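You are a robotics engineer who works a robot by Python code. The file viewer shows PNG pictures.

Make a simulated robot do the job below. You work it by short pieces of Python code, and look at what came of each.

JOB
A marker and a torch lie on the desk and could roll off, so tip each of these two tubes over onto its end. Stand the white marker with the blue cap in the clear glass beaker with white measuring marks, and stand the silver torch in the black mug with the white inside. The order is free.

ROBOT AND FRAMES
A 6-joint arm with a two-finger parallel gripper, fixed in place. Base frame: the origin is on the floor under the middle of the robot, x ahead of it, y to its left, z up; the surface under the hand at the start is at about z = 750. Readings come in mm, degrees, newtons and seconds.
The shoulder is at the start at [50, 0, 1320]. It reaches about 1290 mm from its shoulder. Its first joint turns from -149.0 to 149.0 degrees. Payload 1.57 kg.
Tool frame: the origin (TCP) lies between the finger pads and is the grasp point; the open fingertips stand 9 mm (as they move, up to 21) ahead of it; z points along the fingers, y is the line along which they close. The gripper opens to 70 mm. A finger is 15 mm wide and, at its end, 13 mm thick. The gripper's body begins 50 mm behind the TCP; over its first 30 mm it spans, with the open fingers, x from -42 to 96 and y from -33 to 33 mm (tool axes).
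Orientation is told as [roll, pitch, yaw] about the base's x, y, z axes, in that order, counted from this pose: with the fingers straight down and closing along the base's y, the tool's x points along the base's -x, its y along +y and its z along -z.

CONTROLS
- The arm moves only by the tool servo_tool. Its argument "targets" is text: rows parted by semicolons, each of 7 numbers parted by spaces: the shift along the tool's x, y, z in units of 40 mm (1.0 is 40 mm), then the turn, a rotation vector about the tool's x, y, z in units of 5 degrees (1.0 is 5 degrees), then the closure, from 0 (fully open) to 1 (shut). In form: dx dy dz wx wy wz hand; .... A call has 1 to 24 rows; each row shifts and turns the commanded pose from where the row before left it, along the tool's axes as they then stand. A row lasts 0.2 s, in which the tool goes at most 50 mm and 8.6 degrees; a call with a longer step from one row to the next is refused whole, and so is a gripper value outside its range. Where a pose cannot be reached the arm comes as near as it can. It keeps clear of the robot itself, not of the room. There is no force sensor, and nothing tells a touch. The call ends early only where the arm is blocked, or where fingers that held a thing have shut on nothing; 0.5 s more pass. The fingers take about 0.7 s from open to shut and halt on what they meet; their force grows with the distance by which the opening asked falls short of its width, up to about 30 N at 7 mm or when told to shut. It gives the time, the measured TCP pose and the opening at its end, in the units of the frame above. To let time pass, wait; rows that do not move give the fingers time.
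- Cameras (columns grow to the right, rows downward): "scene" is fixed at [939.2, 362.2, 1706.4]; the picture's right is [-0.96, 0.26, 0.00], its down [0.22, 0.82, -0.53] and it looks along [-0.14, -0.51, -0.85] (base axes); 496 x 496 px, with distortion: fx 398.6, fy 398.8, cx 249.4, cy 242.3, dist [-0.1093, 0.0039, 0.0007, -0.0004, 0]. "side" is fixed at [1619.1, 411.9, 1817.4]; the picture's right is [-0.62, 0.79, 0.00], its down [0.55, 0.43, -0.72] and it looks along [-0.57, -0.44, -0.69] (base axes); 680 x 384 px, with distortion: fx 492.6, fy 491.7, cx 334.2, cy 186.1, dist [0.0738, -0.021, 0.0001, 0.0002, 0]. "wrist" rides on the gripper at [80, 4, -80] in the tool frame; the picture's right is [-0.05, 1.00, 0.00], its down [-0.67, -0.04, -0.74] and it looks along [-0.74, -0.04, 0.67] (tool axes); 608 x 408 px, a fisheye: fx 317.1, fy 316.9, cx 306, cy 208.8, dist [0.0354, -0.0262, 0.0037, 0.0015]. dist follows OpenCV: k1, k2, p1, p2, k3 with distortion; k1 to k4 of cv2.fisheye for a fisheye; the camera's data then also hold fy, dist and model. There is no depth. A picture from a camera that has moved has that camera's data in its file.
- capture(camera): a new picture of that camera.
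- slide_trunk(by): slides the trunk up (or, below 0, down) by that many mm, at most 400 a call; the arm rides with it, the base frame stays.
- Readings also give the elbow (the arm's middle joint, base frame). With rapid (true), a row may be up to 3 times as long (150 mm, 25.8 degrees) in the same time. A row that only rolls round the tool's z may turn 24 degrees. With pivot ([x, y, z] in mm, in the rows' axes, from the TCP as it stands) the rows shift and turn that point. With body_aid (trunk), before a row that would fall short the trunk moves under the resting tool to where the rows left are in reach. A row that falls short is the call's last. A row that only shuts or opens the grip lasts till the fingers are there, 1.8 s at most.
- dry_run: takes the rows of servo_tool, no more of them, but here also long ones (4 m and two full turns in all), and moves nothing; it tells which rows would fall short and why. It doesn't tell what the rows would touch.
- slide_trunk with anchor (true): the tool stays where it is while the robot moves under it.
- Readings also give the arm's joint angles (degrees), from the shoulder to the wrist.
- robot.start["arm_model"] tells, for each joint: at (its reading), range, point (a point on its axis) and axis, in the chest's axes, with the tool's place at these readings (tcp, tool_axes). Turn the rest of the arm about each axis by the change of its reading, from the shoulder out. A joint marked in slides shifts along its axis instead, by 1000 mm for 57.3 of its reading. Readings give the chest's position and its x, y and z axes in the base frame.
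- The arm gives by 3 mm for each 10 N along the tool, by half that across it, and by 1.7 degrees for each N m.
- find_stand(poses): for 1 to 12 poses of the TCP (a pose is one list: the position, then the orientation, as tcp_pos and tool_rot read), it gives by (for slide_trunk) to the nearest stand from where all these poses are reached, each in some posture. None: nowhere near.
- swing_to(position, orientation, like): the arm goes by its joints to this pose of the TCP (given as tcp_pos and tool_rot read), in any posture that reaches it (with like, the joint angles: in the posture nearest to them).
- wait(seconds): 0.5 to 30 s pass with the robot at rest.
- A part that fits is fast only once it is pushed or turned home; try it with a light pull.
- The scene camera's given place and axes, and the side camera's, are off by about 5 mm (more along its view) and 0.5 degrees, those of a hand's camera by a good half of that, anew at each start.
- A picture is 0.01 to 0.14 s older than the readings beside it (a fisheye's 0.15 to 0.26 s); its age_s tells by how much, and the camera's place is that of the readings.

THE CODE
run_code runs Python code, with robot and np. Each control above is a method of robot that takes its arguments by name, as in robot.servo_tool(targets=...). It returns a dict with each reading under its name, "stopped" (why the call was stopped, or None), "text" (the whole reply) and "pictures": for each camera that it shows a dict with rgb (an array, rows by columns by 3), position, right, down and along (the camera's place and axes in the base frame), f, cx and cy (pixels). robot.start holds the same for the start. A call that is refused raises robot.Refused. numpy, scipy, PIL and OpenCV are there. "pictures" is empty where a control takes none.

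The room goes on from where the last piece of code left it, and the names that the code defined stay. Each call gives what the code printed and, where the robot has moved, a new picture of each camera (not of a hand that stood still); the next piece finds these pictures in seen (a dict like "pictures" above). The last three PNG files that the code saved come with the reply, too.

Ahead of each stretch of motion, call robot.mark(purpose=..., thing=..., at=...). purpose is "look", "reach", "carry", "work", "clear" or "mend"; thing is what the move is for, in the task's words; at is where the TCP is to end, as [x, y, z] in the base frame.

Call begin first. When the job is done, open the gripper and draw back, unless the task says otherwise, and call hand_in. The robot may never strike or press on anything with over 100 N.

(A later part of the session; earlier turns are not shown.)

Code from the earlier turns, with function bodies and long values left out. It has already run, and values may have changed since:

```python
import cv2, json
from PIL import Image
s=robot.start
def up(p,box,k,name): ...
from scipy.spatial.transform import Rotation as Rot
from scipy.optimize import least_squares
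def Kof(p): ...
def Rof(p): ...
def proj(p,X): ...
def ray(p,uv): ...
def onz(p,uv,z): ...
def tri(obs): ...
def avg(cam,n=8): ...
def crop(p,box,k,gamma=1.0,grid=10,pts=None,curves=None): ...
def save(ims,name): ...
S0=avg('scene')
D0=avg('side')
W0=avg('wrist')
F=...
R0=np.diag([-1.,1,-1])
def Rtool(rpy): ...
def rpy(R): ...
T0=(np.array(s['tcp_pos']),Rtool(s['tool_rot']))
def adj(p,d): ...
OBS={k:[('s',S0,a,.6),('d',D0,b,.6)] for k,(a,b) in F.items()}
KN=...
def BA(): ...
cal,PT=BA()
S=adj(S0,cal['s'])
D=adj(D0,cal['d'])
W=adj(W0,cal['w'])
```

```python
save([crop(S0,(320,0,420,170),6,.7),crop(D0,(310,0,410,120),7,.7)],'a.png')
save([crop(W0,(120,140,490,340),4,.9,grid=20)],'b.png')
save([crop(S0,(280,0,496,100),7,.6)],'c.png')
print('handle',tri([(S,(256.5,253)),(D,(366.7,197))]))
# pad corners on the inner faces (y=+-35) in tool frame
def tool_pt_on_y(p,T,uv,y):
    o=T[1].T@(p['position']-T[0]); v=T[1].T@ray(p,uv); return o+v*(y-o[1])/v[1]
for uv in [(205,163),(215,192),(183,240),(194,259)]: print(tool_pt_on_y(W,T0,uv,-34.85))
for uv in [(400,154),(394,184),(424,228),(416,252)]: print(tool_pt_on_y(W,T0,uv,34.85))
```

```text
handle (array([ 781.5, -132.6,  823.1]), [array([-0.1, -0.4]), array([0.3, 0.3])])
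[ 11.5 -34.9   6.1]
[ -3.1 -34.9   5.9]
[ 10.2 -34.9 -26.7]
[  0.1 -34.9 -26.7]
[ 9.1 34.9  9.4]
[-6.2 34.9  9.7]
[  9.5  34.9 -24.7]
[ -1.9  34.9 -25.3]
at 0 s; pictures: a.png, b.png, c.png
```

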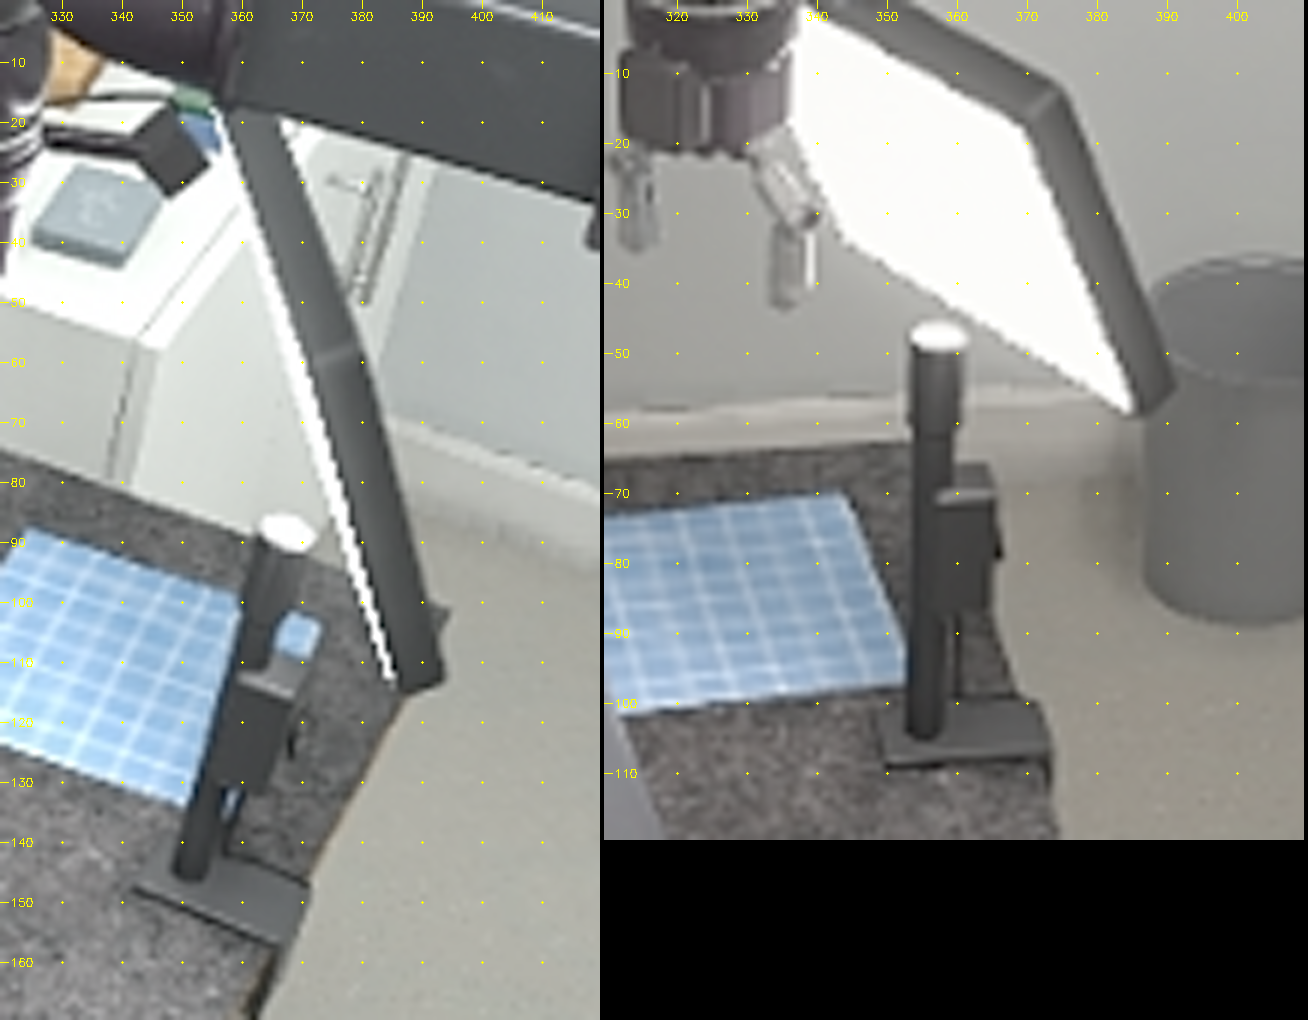

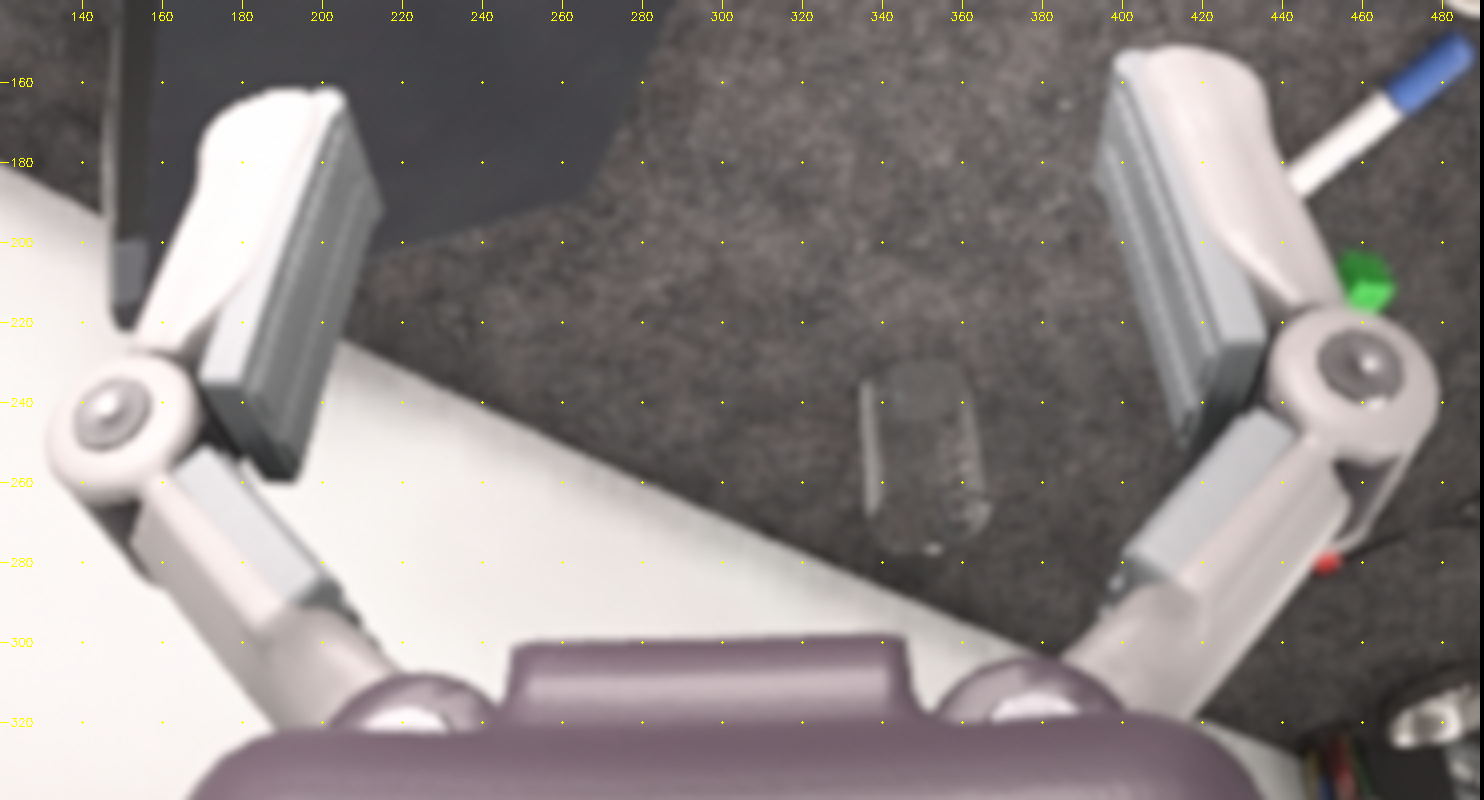

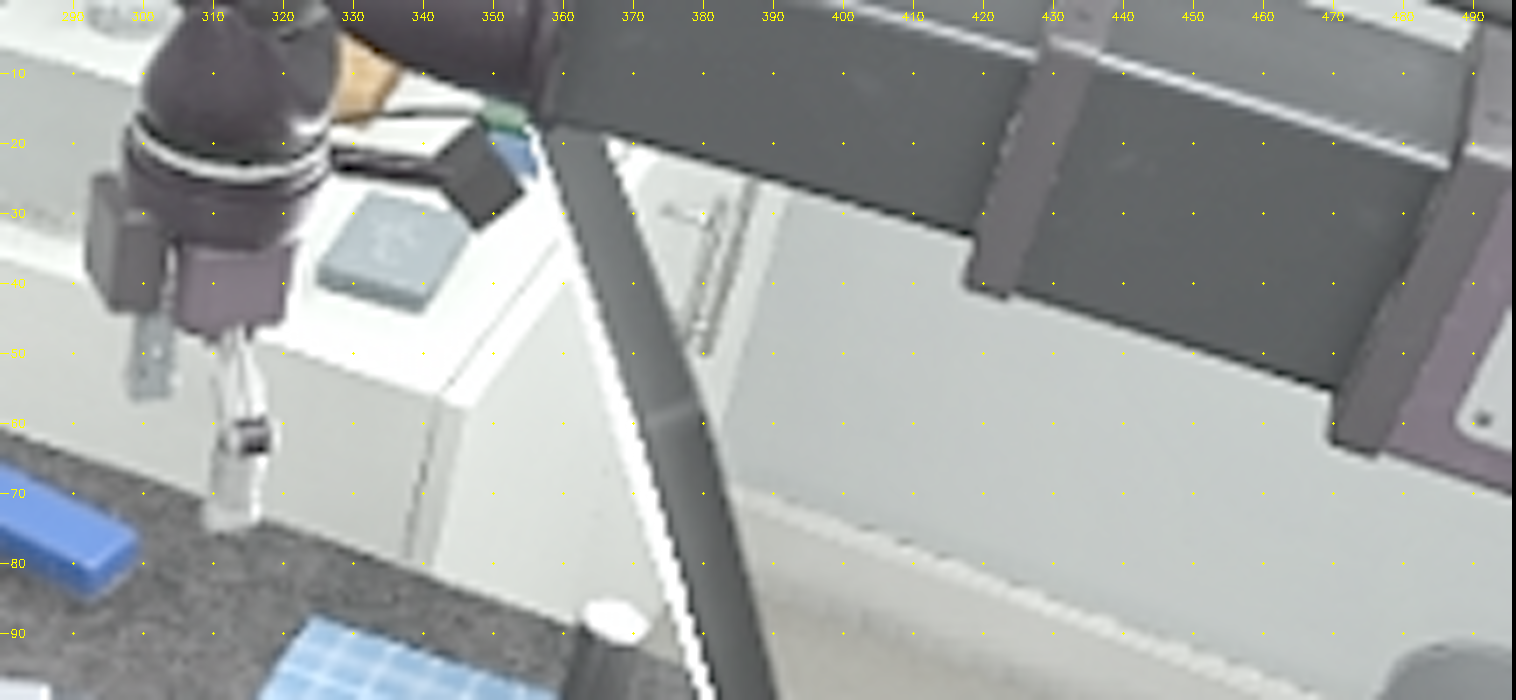

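```python
print('lamp corner',tri([(S,(376,58.5)),(D,(372,14.5))]))
# arm beam: edges on near face (lateral +35)
e=np.array([.7563,-.6543,0]);l=np.array([.6543,.7563,0]);sh=np.array([50.8,0,1320.3])
for uv in [(360,17),(418,33),(427,7),(437,8),(424,41),(470,56),(486,23),(476,64),(489,21)]:
    v=ray(S,uv);o=S['position']-sh;t=(35-o@l)/(v@l);X=o+t*v;print(uv,round(X@e),round(X[2]))
def ik(p,R):
    w=p-186*R[:,2]; d=w[:2]-[50.8,-.3]; r=np.hypot(*d); e=np.r_[d/r,0]; l=np.array([-e[1],e[0],0]); Z=np.array([0,0,1.])
    z=R[:,2]; q6=-np.degrees(np.arccos(z@e)); q5=np.degrees(np.arctan2(z@l,-z[2]))
    x0=-(e-(e@z)*z); x0/=np.linalg.norm(x0)
    q7=np.degrees(np.arctan2(np.cross(x0,R[:,0])@z,x0@R[:,0]))
    return np.array([-np.degrees(np.arctan2(d[1],d[0])),r,w[2],q5,q6,q7])
print(ik(*T0))
def Ryp(yaw,pitch): return Rtool([0,pitch,yaw])
from scipy.interpolate import CubicSpline, PchipInterpolator
from scipy.spatial.transform import Slerp
def rows_of(start,poses,hands):
    p,R=start; out=[]
    for (q,Q),h in zip(poses,hands):
        d=R.T@(q-p); w=np.degrees(Rot.from_matrix(R.T@Q).as_rotvec())
        assert np.linalg.norm(d)<=50 and np.linalg.norm(w)<=8.6,(len(out),d,w)
        out.append(' '.join('%.4f'%v for v in [*(d/40),*(w/5),h])); p,R=q,Q
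    return '; '.join(out)
def ease(n,a=.2):
    t=(np.arange(n)+.5)/n; v=np.minimum(1,np.minimum(t,1-t)/a); return np.cumsum(v)/v.sum()
def bez(P,t):
    P=[np.array(p,float) for p in P]
    while len(P)>1: P=[a*(1-t)+b*t for a,b in zip(P[:-1],P[1:])]
    return P[0]
a_m=PT['mk_cap']-PT['mk_tail'];a_m[2]=0;print(np.linalg.norm(a_m));a_m/=np.linalg.norm(a_m)
yaw_m=np.degrees(np.arctan2(a_m[1],a_m[0]));print(yaw_m)
Rm=Ryp(yaw_m,35);print(np.round(Rm,2).tolist())
pre=PT['mk_cap']-a_m*12;pre[2]=850
n=24;u=ease(n,.15)
sl=Slerp([0,1],Rot.from_matrix([T0[1],Rm]))
poses=[(bez([T0[0],[690,-290,1133],[pre[0]-10,pre[1],1040],pre],t),sl(t).as_matrix()) for t in u]
for q,Q in poses: print(q,rpy(Q),ik(q,Q))
rows=rows_of(T0,poses,[0]*n)
print(robot.dry_run(targets=rows)['text'])
print(robot.find_stand(poses=[[*pre,0,35,yaw_m]])['text'])
```

```text
lamp corner (array([ 415.7, -390.2, 1157.7]), [array([-0. ,  0.2]), array([-0.1, -0.2])])
(360, 17) 576 -27
(418, 33) 455 -27
(427, 7) 454 28
(437, 8) 436 31
(424, 41) 438 -39
(470, 56) 344 -40
(486, 23) 342 31
(476, 64) 326 -53
(489, 21) 339 36
[  40.9  685.7 1319.2   -0.1  -89.9  -40.8]
137.85069206278726
144.06480111322284
[[0.66, -0.59, 0.46], [-0.48, -0.81, -0.34], [0.57, -0.0, -0.82]]
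[ 571.9 -446.  1133.2] [-0.4  0.1  0.8] [  40.4  685.  1319.2   -0.4  -89.8  -41.3]
[ 579.3 -436.2 1133. ] [-1.3  0.4  3.7] [  39.2  683.3 1318.9   -1.2  -89.4  -42.8]
[ 591.9 -419.9 1132.1] [-2.7  1.1  8.3] [  37.1  680.8 1317.9   -2.6  -88.8  -45.4]
[ 609.7 -397.  1129.8] [-4.6  2.1 14.9] [  34.1  678.6 1315.1   -4.6  -87.9  -49. ]
[ 628.3 -373.5 1126.2] [-6.4  3.5 21.6] [  31.1  677.6 1310.7   -6.6  -87.   -52.7]
[ 646.9 -350.3 1121.2] [-8.   5.  28.2] [  28.1  678.  1304.6   -8.6  -86.1  -56.4]
[ 665.6 -327.4 1114.8] [-9.5  6.7 34.8] [  25.2  679.7 1297.   -10.5  -85.1  -60.2]
[ 684.  -305.  1107.1] [-10.8   8.6  41.4] [  22.5  682.4 1287.8  -12.4  -84.1  -64.1]
[ 702.2 -283.2 1098.1] [-11.8  10.6  48. ] [  19.8  686.1 1277.   -14.2  -83.   -68.1]
[ 719.9 -262.1 1087.7] [-12.6  12.7  54.6] [  17.3  690.5 1264.8  -15.9  -81.9  -72.3]
[ 737.1 -241.9 1075.9] [-13.1  14.9  61.3] [  15.   695.4 1251.   -17.5  -80.7  -76.6]
[ 753.7 -222.7 1062.8] [-13.4  17.1  68. ] [  12.9  700.5 1235.7  -18.9  -79.4  -81.2]
[ 769.4 -204.7 1048.3] [-13.5  19.3  74.7] [  11.   705.7 1219.   -20.2  -78.   -85.9]
[ 784.2 -187.9 1032.4] [-13.2  21.6  81.6] [   9.4  710.6 1200.9  -21.3  -76.5  -90.9]
[ 798.  -172.6 1015.2] [-12.6  23.7  88.6] [   7.9  715.1 1181.4  -22.3  -74.8  -96.2]
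[ 810.6 -158.8  996.6] [-11.8  25.8  95.7] [   6.7  719.  1160.5  -23.   -73.1 -101.6]
[ 821.9 -146.6  976.7] [-10.6  27.8 103. ] [   5.6  722.  1138.4  -23.4  -71.3 -107.4]
[ 831.8 -136.3  955.3] [ -9.1  29.7 110.5] [   4.8  724.1 1114.9  -23.5  -69.3 -113.4]
[ 840.1 -127.9  932.6] [ -7.4  31.3 118.2] [   4.3  725.  1090.2  -23.4  -67.3 -119.8]
[ 846.8 -121.6  908.5] [ -5.3  32.8 126. ] [   4.   724.8 1064.3  -22.8  -65.3 -126.5]
[ 851.5 -117.6  883.8] [ -3.1  33.9 133.8] [   3.9  723.4 1037.9  -22.   -63.3 -133.4]
[ 853.8 -116.   865.3] [ -1.4  34.6 139.5] [   4.   721.6 1018.4  -21.1  -61.9 -138.6]
[ 854.7 -115.7  853.9] [ -0.4  34.9 142.9] [   4.2  720.2 1006.4  -20.4  -61.1 -141.9]
[ 855.  -115.6  850. ] [  0.   35.  144.1] [   4.2  719.7 1002.4  -20.2  -60.8 -142.9]
would fall short: row 4, 5, 6, 7, 8, 9, 10, 11, 12, 13, 14, 15, 16, 17, 18, 19, 20, 21, 22, 23, 24 (row 4: the arm can't take that pose from this posture; short by 20.0 mm and 5.0 degrees; no clear posture reaches the last pose from here; with body_aid the robot looks for a place from which the rows are in reach)
by: None
at 0 s; pictures: scene, wrist, side
```

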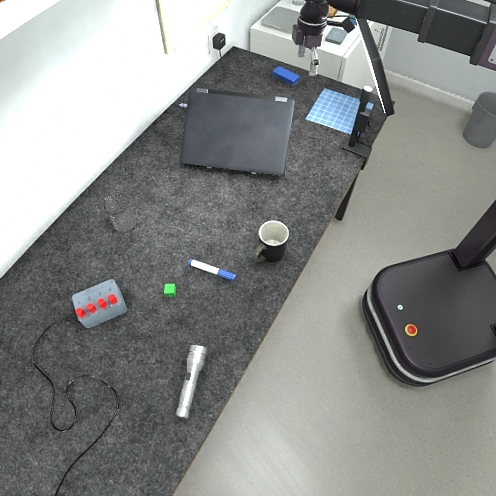

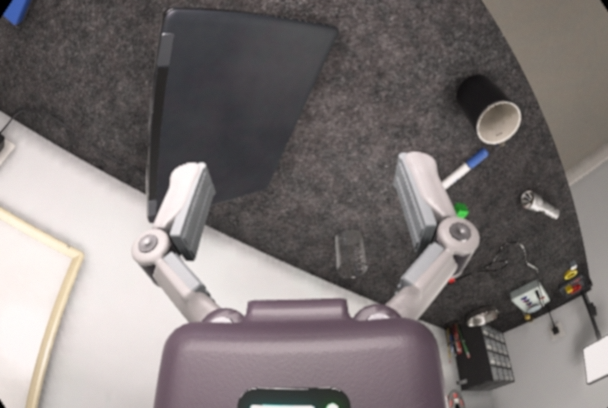

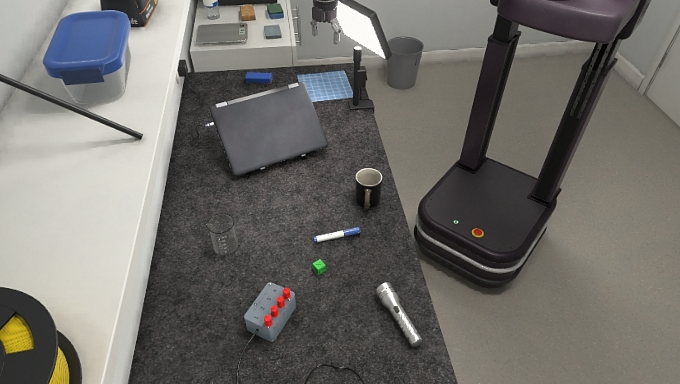

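```python
def longrow(start,poses,h=0):
    p,R=start; out=[]
    for (q,Q) in poses:
        d=R.T@(q-p); w=np.degrees(Rot.from_matrix(R.T@Q).as_rotvec())
        out.append(' '.join('%.4f'%v for v in [*(d/40),*(w/5),h])); p,R=q,Q
    return '; '.join(out)
p0=T0[0]
for name,q,Q in [('down20',p0+[0,0,-20],T0[1]),('down50',p0+[0,0,-50],T0[1]),('down200',p0+[0,0,-200],T0[1]),('up50',p0+[0,0,50],T0[1]),
   ('side',p0+[200,300,0],T0[1]),('yaw30',p0,Ryp(30,0)),('yaw100',p0,Ryp(100,0)),('yaw-60',p0,Ryp(-60,0)),
   ('pitch10',p0,Ryp(0,10)),('pitch-10',p0,Ryp(0,-10)),('roll10',p0,Rtool([10,0,0])),('roll-10',p0,Rtool([-10,0,0])),
   ('row4',*poses[3]),('last',*poses[-1])]:
    print(name,robot.dry_run(targets=longrow(T0,[(q,Q)]))['text'])
for yaw in (144,-36):
    for pit in (-45,-25,0,15,25,35,45):
        print(yaw,pit,ik(pre,Ryp(yaw,pit)),robot.find_stand(poses=[[*map(float,pre),0,pit,yaw]])['text'])
```

```text
down20 would fall short: row 1 (row 1: the arm can't take that pose from this posture; short by 20.0 mm and 0.0 degrees; no clear posture reaches the last pose from here; with body_aid the robot looks for a place from which the rows are in reach)
down50 would fall short: row 1 (row 1: the arm can't take that pose from this posture; short by 50.0 mm and 0.0 degrees; the last pose is in reach with the trunk moved by -50.0 mm; with body_aid the robot looks for a place from which the rows are in reach)
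down200 would fall short: row 1 (row 1: the arm can't take that pose from this posture; short by 200.0 mm and 0.0 degrees; the last pose is in reach with the trunk moved by -200.0 mm; with body_aid the robot looks for a place from which the rows are in reach)
up50 would fall short: row 1 (row 1: the arm can't take that pose from this posture; short by 50.0 mm and 0.0 degrees; the last pose is in reach with the trunk moved by 50.0 mm; with body_aid the robot looks for a place from which the rows are in reach)
side every row is in reach
yaw30 every row is in reach
yaw100 every row is in reach
yaw-60 every row is in reach
pitch10 every row is in reach
pitch-10 every row is in reach
roll10 every row is in reach
roll-10 every row is in reach
row4 would fall short: row 1 (row 1: the arm can't take that pose from this posture; short by 22.0 mm and 5.0 degrees; no clear posture reaches the last pose from here; with body_aid the robot looks for a place from which the rows are in reach)
last would fall short: row 1 (row 1: the arm can't take that pose from this posture; short by 521.0 mm and 145.0 degrees; no clear posture reaches the last pose from here; with body_aid the robot looks for a place from which the rows are in reach)
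144 -45 [  11.9  930.7  981.5   22.2 -130.2 -147.7] by: None
144 -25 [  10.5  882.7 1018.6   11.3 -112.4 -152.3] by: -300.0
144 0 [   8.2  812.4 1036.     0.   -90.  -152.2] by: None
144 15 [   6.5  770.2 1029.7   -7.5  -77.  -149.6] by: None
144 25 [   5.3  743.8 1018.6  -13.4  -68.7 -146.8] by: -300.0
144 35 [   4.2  719.8 1002.4  -20.3  -60.8 -142.9] by: None
144 45 [   3.1  698.8  981.5  -28.5  -53.6 -137.6] by: None
-36 -45 [  3.1 698.8 981.5 -28.5 -53.6  42.4] by: None
-36 -25 [   5.3  743.8 1018.6  -13.4  -68.7   33.2] by: -300.0
-36 0 [   8.2  812.4 1036.     0.   -90.    27.8] by: None
-36 15 [   9.7  855.3 1029.7    6.8 -103.4   27.1] by: None
-36 25 [  10.5  882.7 1018.6   11.3 -112.4   27.7] by: -300.0
-36 35 [  11.3  908.1 1002.4   16.3 -121.4   29.3] by: None
-36 45 [  11.9  930.7  981.5   22.2 -130.2   32.3] by: None
at 0 s; pictures: scene, wrist, side
```

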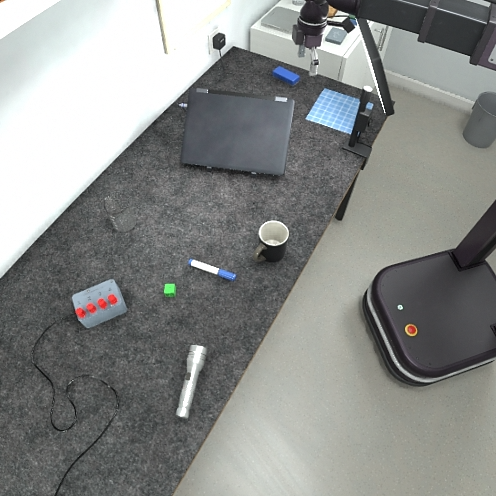

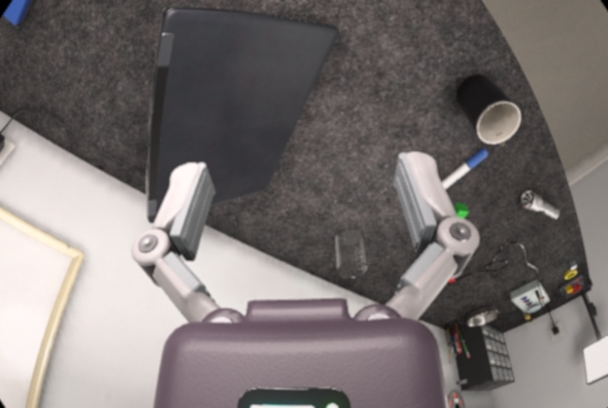

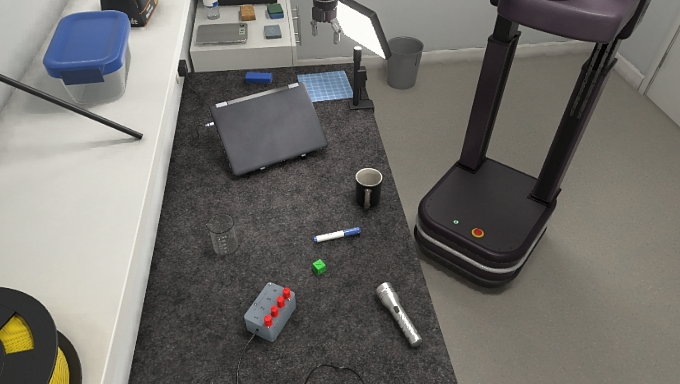

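```python
LW=186.
def pose_of(r): return (np.array(r['tcp_pos'],float),Rtool(r['tool_rot']))
def wrist_of(T): return T[0]-LW*T[1][:,2]
TH=40
Rm=Ryp(yaw_m,TH)
mk_c=(PT['mk_cap']+PT['mk_tail'])/2
g=PT['mk_cap']-a_m*14
w0=wrist_of(T0); w1=g-LW*Rm[:,2]; w1[2]=w0[2]
n=22;u=ease(n,.17)
sl=Slerp([0,1],Rot.from_matrix([T0[1],Rm]))
poses=[]
for t in u:
    Q=sl(t).as_matrix(); poses.append((w0+(w1-w0)*t+LW*Q[:,2],Q))
for q,Q in poses[::3]: print(q,rpy(Q),ik(q,Q),'cam',q+Q@[96,0,-80])
rows=rows_of(T0,poses,0.38*u)
dr=robot.dry_run(targets=rows)['text'];print(dr)
if dr.startswith('every row'):
    robot.mark(purpose='reach',thing='white marker with the blue cap',at=[float(g[0]),float(g[1]),773.])
    r=robot.servo_tool(targets=rows);print(r['text'],r['stopped']);print(poses[-1][0])
```

```text
[ 570.4 -447.4 1133.2] [-0.5  0.1  0.9] [  40.6  684.8 1319.2   -0.4  -89.8  -41.5] cam [ 474.6 -448.3 1213.4]
[ 588.3 -421.6 1134.3] [-5.6  2.7 15.8] [  36.6  673.6 1319.2   -5.5  -87.2  -52.4] cam [ 497.5 -439.2 1218.3]
[ 624.1 -382.4 1139.1] [-11.7   8.7  37.7] [  30.4  663.2 1319.2  -12.4  -82.4  -68.1] cam [ 548.5 -420.3 1231.1]
[ 669.9 -338.4 1147.1] [-15.1  16.5  59.4] [  24.1  660.8 1319.2  -18.1  -76.8  -83.5] cam [ 616.3 -388.1 1248.4]
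[ 723.2 -286.  1156.7] [-15.3  25.1  81.8] [  17.8  666.4 1319.2  -22.3  -70.8  -99.2] cam [ 694.5 -336.7 1267.2]
[ 780.2 -222.6 1166.4] [-11.7  33.  106. ] [  11.7  679.9 1319.2  -24.7  -64.7 -115.6] cam [ 775.1 -263.5 1284.3]
[ 835.2 -149.6 1174.3] [ -4.1  38.6 132.5] [   6.   700.2 1319.2  -24.8  -59.1 -132.9] cam [ 848.  -172.  1296.5]
[ 856.6 -116.8 1176.7] [  0.   40.  144.1] [   3.7  710.5 1319.2  -24.1  -57.  -140.6] cam [ 874.5 -129.8 1299.7]
every row is in reach
time: 5.0
tcp_pos: [855.1, -116.3, 1177.7]
tool_rot: [-0.4, 40.3, 143.8]
grip_width: 43.3
joint angles: [3.8, 0.0, 6.0, 7.1, -24.0, -56.7, -140.4]
elbow: [660.3, -39.2, 1316.6]
joints allow a turn about the tool's z of: [310.0, -30.0]
trunk travel left (down, up): [-815.0, 155.0]
chest position: [0.9, -0.3, 1319.8]
chest axes: [[1.0, 0.0002, 0.0], [-0.0002, 1.0, 0.0], [0.0, 0.0, 1.0]] None
[ 856.6 -116.8 1176.7]
at 5 s; pictures: scene, wrist, side
```

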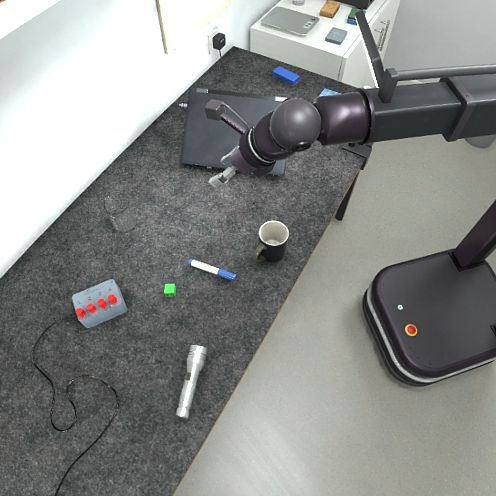

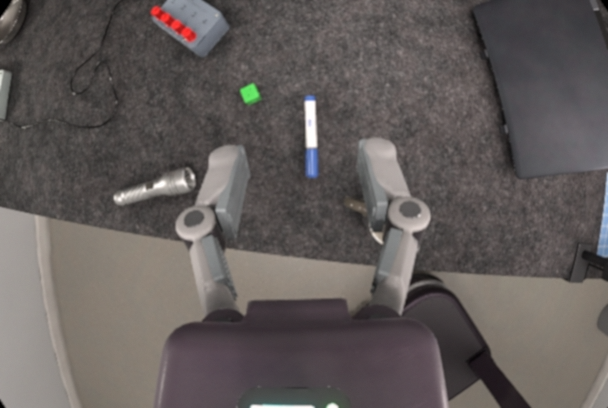

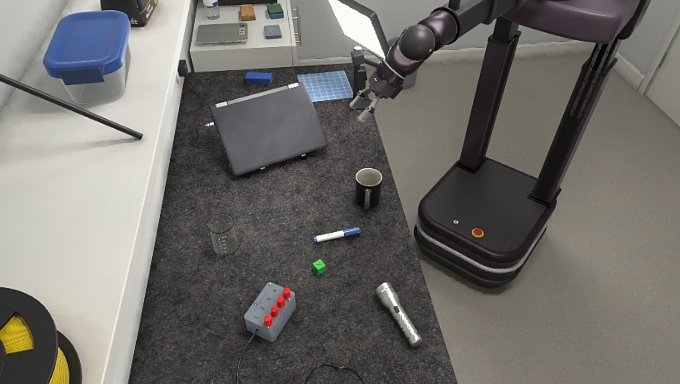

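```python
cmd=poses[-1]
T1=pose_of(r)
W1=avg('wrist',4);S1=avg('scene',4);D1=avg('side',4)
Wc=adj(W1,cal['w'])
ks=['mk_tail','mk_cap','mk_mid','cube','t_head','t_tail','t_btn','k0','k1','k2','k3']
pp=proj(Wc,[PT[k] for k in ks]);print(dict(zip(ks,pp.round(1).tolist())))
save([crop(W1,(230,75,330,190),8,pts=pp),crop(W1,(140,0,235,65),8,pts=pp)],'a.png')
save([crop(W1,(105,155,210,215),10,pts=pp)],'b.png')
tips=[T1[0]+T1[1]@[0,y,18.5] for y in (-25.5,25.5)]
print(proj(adj(S1,cal['s']),tips),proj(adj(D1,cal['d']),tips))
save([crop(S1,(195,135,265,200),10,.8,pts=proj(adj(S1,cal['s']),tips)),crop(D1,(340,70,410,135),10,.8,pts=proj(adj(D1,cal['d']),tips))],'c.png')
```

```text
{'mk_tail': [311.7, 95.2], 'mk_cap': [315.1, 177.8], 'mk_mid': [314.9, 147.9], 'cube': [253.1, 92.8], 't_head': [192.3, 177.6], 't_tail': [122.5, 196.8], 't_btn': [152.5, 184.7], 'k0': [158.7, 9.8], 'k1': [169.1, 16.5], 'k2': [179.9, 23.9], 'k3': [190.2, 31.5]}
[[211.5 181.9]
 [222.6 162.3]] [[358.6 119.9]
 [351.7 107.4]]
at 5 s; pictures: a.png, b.png, c.png
```

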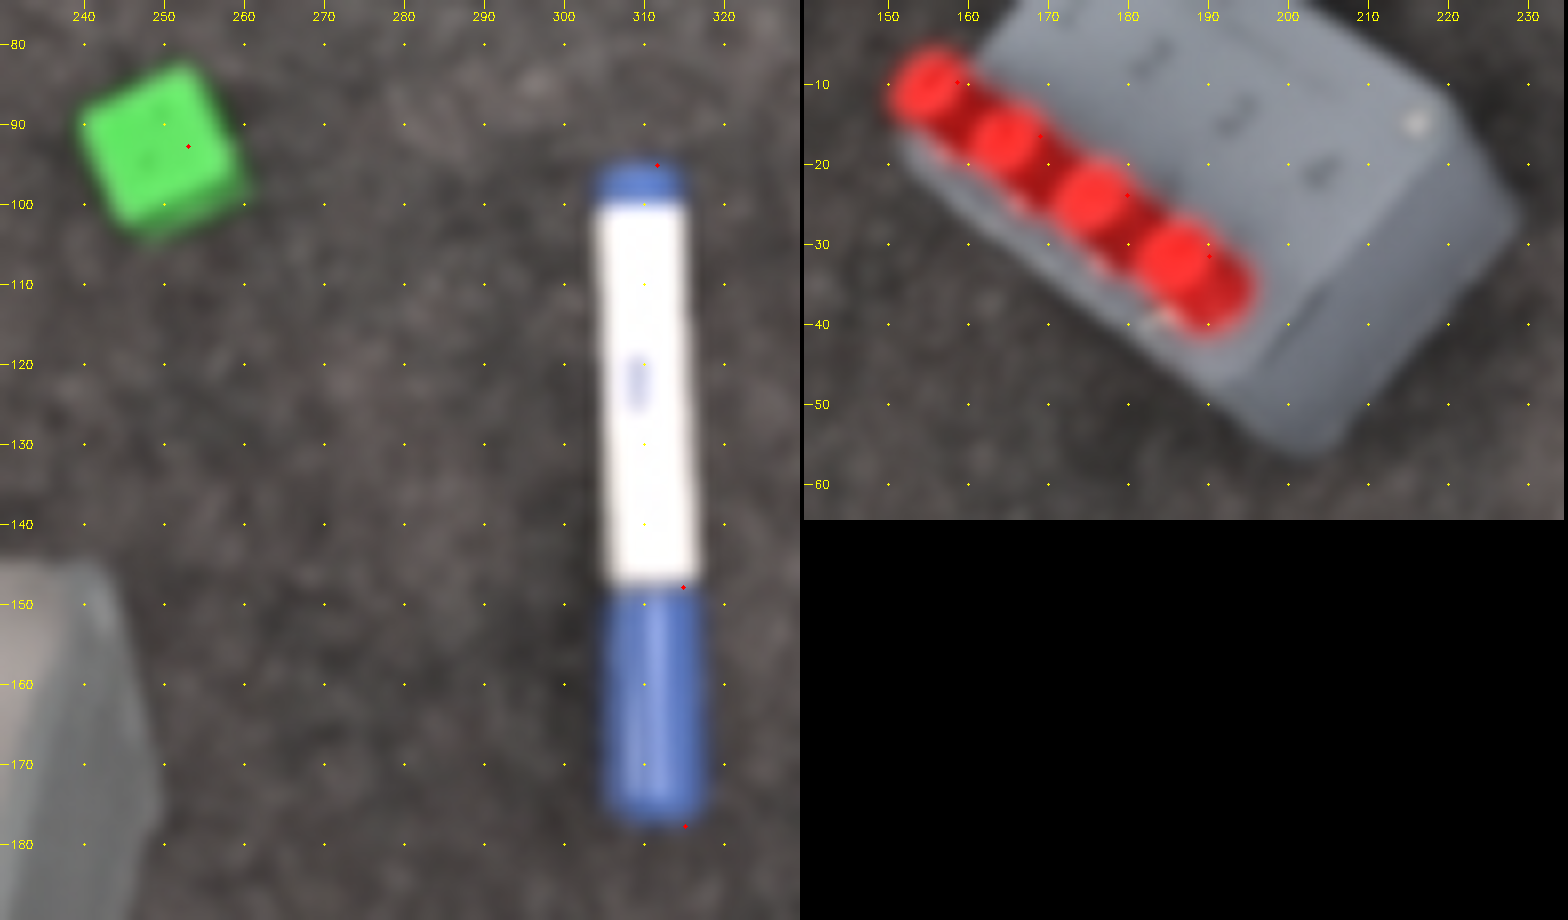

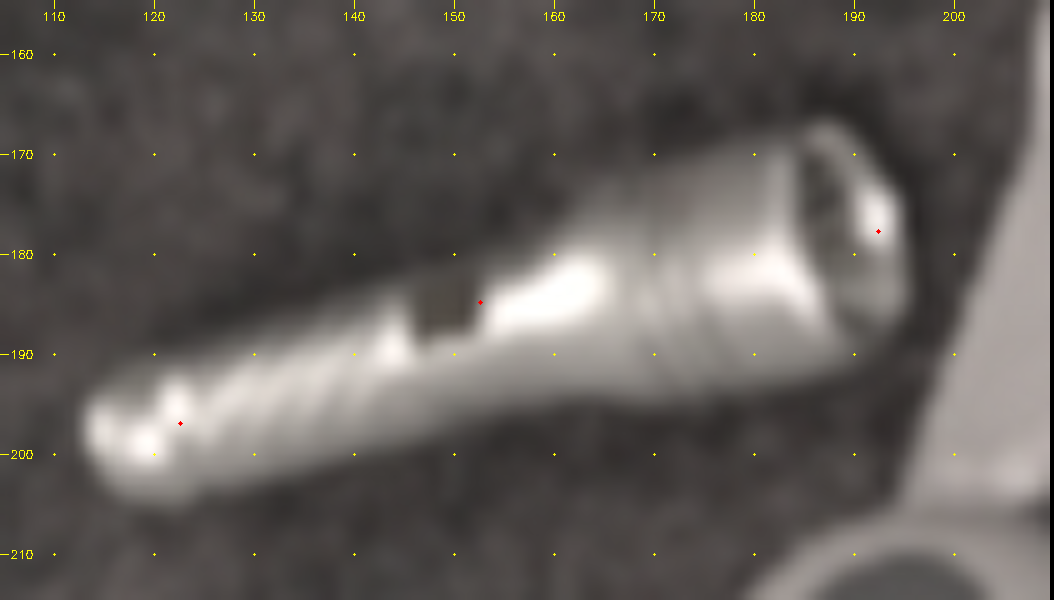

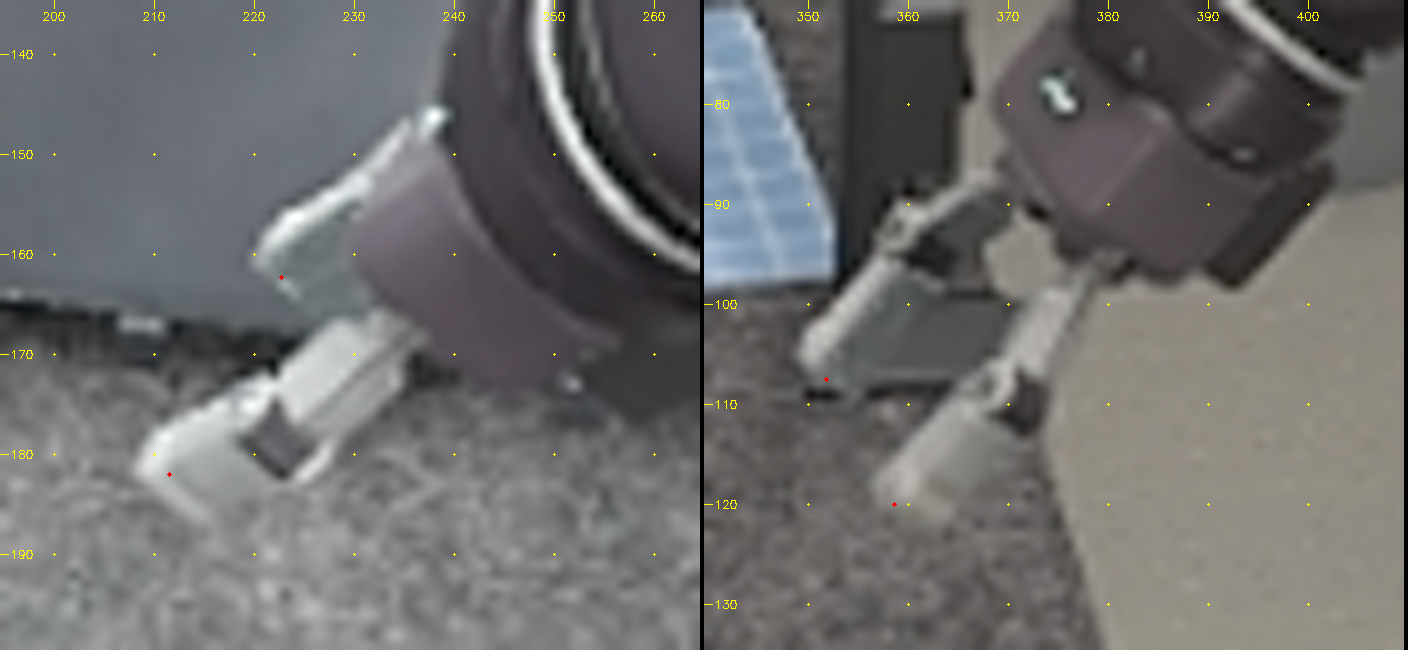

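```python
for k,uv in dict(mk_tail=(309.3,95),mk_cap=(311.4,177.6),mk_mid=(311.1,147.8),cube=(248.8,92.6),t_head=(189.6,178.5),t_btn=(149,185),k0=(154.8,10.2),k1=(164.6,17),k2=(175.2,24.1),k3=(185.7,31.6)).items():
    OBS[k].append(('w',W1,uv,1.0))
KN+=[('s',S0,(212,183),tips[0],1),('s',S0,(222.8,162),tips[1],1),('d',D0,(359.3,119.9),tips[0],1),('d',D0,(351.7,107),tips[1],1)]
cal,PT=BA()
for k in ('mk_cap','mk_mid','mk_tail'): print(k,(PT[k]-T1[0])@T1[1][:,1])
print('handle lateral',(np.array([785,-130,823])-T1[0])@T1[1][:,1])
r=robot.slide_trunk(by=-310);print(r['text'],r['stopped'])
```

```text
s [np.float64(0.52), np.float64(-0.78), np.float64(-3.43), np.float64(0.15), np.float64(-0.18), np.float64(0.23)]
d [np.float64(-0.8), np.float64(-0.45), np.float64(-0.48), np.float64(-0.16), np.float64(0.2), np.float64(-0.1)]
w [np.float64(2.15), np.float64(0.53), np.float64(2.32), np.float64(0.03), np.float64(-0.11), np.float64(-0.22)]
mug [ 725.8 -165.9  843.9] +- [1.3 1.3 1.9] [[0.5, 0.0], [0.0, 0.2], [-0.3, 0.4]]
mk_tail [ 957.1 -188.   762.6] +- [1.5 1.6 3.2] [[0.2, -0.1], [-0.1, 0.1], [-0.3, -0.0]]
mk_cap [ 846.3 -105.9  760.8] +- [1.3 1.2 2.5] [[-0.1, 0.1], [-0.2, 0.0], [0.5, -0.0], [0.3, 0.1]]
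mk_mid [ 885.5 -136.2  761. ] +- [1.3 1.2 2.5] [[0.3, 0.4], [-0.4, -0.1], [0.1, 0.5], [0.3, -0.0]]
t_head [977.4  56.8 773.1] +- [1.6 1.5 2.6] [[0.3, 0.3], [-0.4, -0.3], [0.1, -0.3], [-0.4, -0.4]]
t_tail [1048.2  199.8  763.3] +- [2.  1.9 3.9] [[-0.0, -0.1], [0.1, 0.1]]
t_btn [1015.4  120.9  784.5] +- [1.7 1.6 2.9] [[-0.1, -0.0], [-0.0, 0.0], [0.1, 0.2]]
bk_top [1114.8 -372.2  843.1] +- [1.9 2.3 2.7] [[-0.1, 0.4], [-0.3, -0.4], [0.5, -0.9]]
bk_bot [1115.  -371.6  752.5] +- [2.  2.4 3.2] [[0.0, 0.8], [-0.4, -0.6], [-0.0, -0.2]]
cube [1020.5 -113.8  775.8] +- [1.5 1.3 2.3] [[-0.2, 0.1], [0.2, -0.1], [-0.5, 0.2], [0.3, 0.1]]
k0 [1238.7  -83.5  826.9] +- [2.  1.7 2.5] [[-0.0, -0.3], [0.2, 0.2], [-0.0, -0.1]]
k1 [1211.7  -89.2  826.7] +- [2.  1.6 2.5] [[-0.1, -0.2], [0.3, 0.2], [0.2, -0.2]]
k2 [1184.5  -95.1  826.4] +- [1.9 1.6 2.5] [[-0.2, -0.2], [0.3, 0.1], [0.2, -0.0]]
k3 [1158.1 -100.3  826.9] +- [1.8 1.5 2.5] [[-0.1, -0.2], [0.2, 0.1], [0.1, -0.0]]
estop [208.   44.7 278.2] +- [10.   4.1 14.8] [[-0.1, -0.2], [0.2, 0.1]]
led [205.9 -54.2 273.4] +- [10.1  4.9 15. ] [[-0.1, -0.2], [0.2, 0.2]]
pole [ 350.8 -485.4  989.8] +- [6.5 6.9 6.1] [[-0.0, -0.3], [0.1, 0.3]]
hingeR [ 577.6 -584.5  917.7] +- [1.7 2.7 3. ] [[0.1, 0.2], [-0.2, -0.2], [0.2, -0.0]]
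hingeL [ 804.3 -688.9  917.1] +- [3.1 6.3 5.2] [[-0.0, -0.3], [0.1, 0.3]]
[[0.3, 0.3], [-0.5, -0.0], [0.4, -0.2], [-0.2, -0.3], [-0.2, -1.2], [0.1, 0.2], [-0.9, 0.0], [-0.2, 0.4]]
mk_cap -1.0467656375122352
mk_mid 0.49409151455014133
mk_tail 0.42862737490639313
handle lateral 54.12520329195868
time: 8.9
tcp_pos: [855.4, -116.5, 867.1]
tool_rot: [0.0, 40.1, 144.0]
grip_width: 43.3
joint angles: [3.7, 0.0, 6.0, 7.2, -24.1, -57.0, -140.5]
elbow: [657.6, -40.2, 1007.6]
trunk travel left (down, up): [-505.0, 465.0]
chest position: [-0.7, -0.7, 1009.3]
chest axes: [[1.0, 0.0001, 0.0], [-0.0001, 1.0, 0.0], [0.0, 0.0, 1.0]] None
at 9 s; pictures: scene, wrist, side
```

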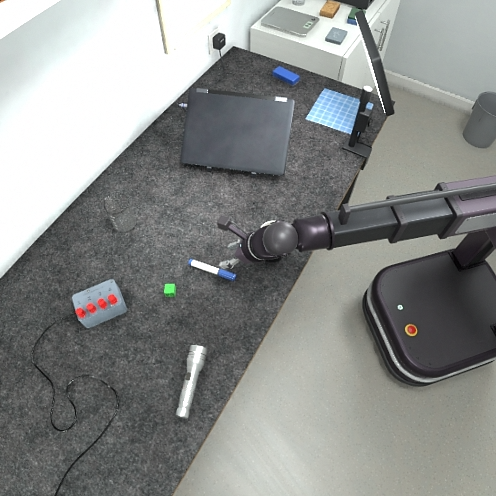

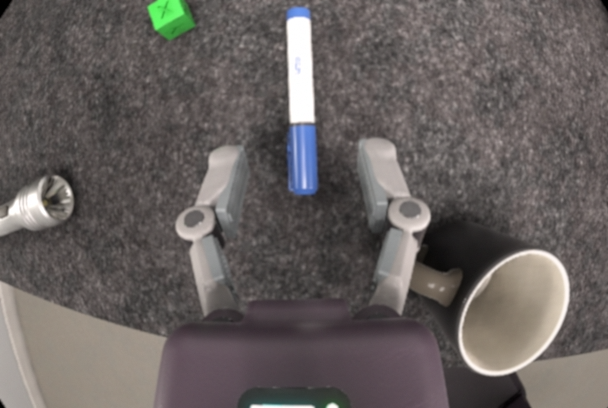

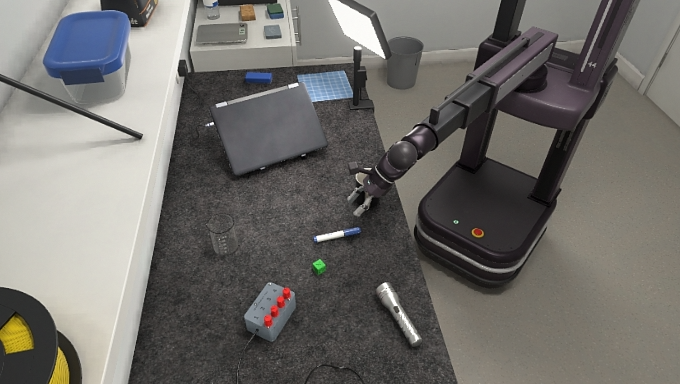

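```python
T2=pose_of(r)
W2=avg('wrist',4);S2=avg('scene',4);D2=avg('side',4)
Wc=adj(W2,cal['w'])
ks=['mk_tail','mk_cap','mk_mid','cube','t_head','mug']
pp=proj(Wc,[PT[k] for k in ks]);print(dict(zip(ks,pp.round(1).tolist())))
def circ(c,rad,ax=(0,0,1),n=48):
    ax=np.array(ax,float);ax/=np.linalg.norm(ax);u=np.cross(ax,[1,0,0] if abs(ax[0])<.9 else [0,1,0]);u/=np.linalg.norm(u);v=np.cross(ax,u)
    t=np.linspace(0,2*np.pi,n+1)[:,None];return np.array(c)+rad*(np.cos(t)*u+np.sin(t)*v)
save([crop(W2,(135,0,410,210),5,pts=pp,grid=20)],'a.png')
save([crop(W2,(0,160,90,250),7,pts=pp),crop(W2,(395,210,580,385),5,.8,pts=pp,curves=[proj(Wc,circ(PT['mug'],39))])],'b.png')
tips2=[T2[0]+T2[1]@[0,y,18.5] for y in (-25.5,25.5)]
print(proj(adj(S1,cal['s']),tips2),proj(adj(D1,cal['d']),tips2))
save([crop(S2,(205,220,275,290),10,.8,pts=proj(adj(S1,cal['s']),tips2)),crop(D2,(330,170,400,240),10,.8,pts=proj(adj(D1,cal['d']),tips2))],'c.png')
```

```text
{'mk_tail': [296.6, 5.4], 'mk_cap': [303.1, 196.0], 'mk_mid': [302.0, 123.8], 'cube': [162.7, 7.6], 't_head': [54.6, 197.6], 'mug': [521.8, 319.2]}
[[221.2 265.1]
 [229.1 248.4]] [[354.7 214.7]
 [349.1 201.7]]
at 9 s; pictures: a.png, b.png, c.png
```

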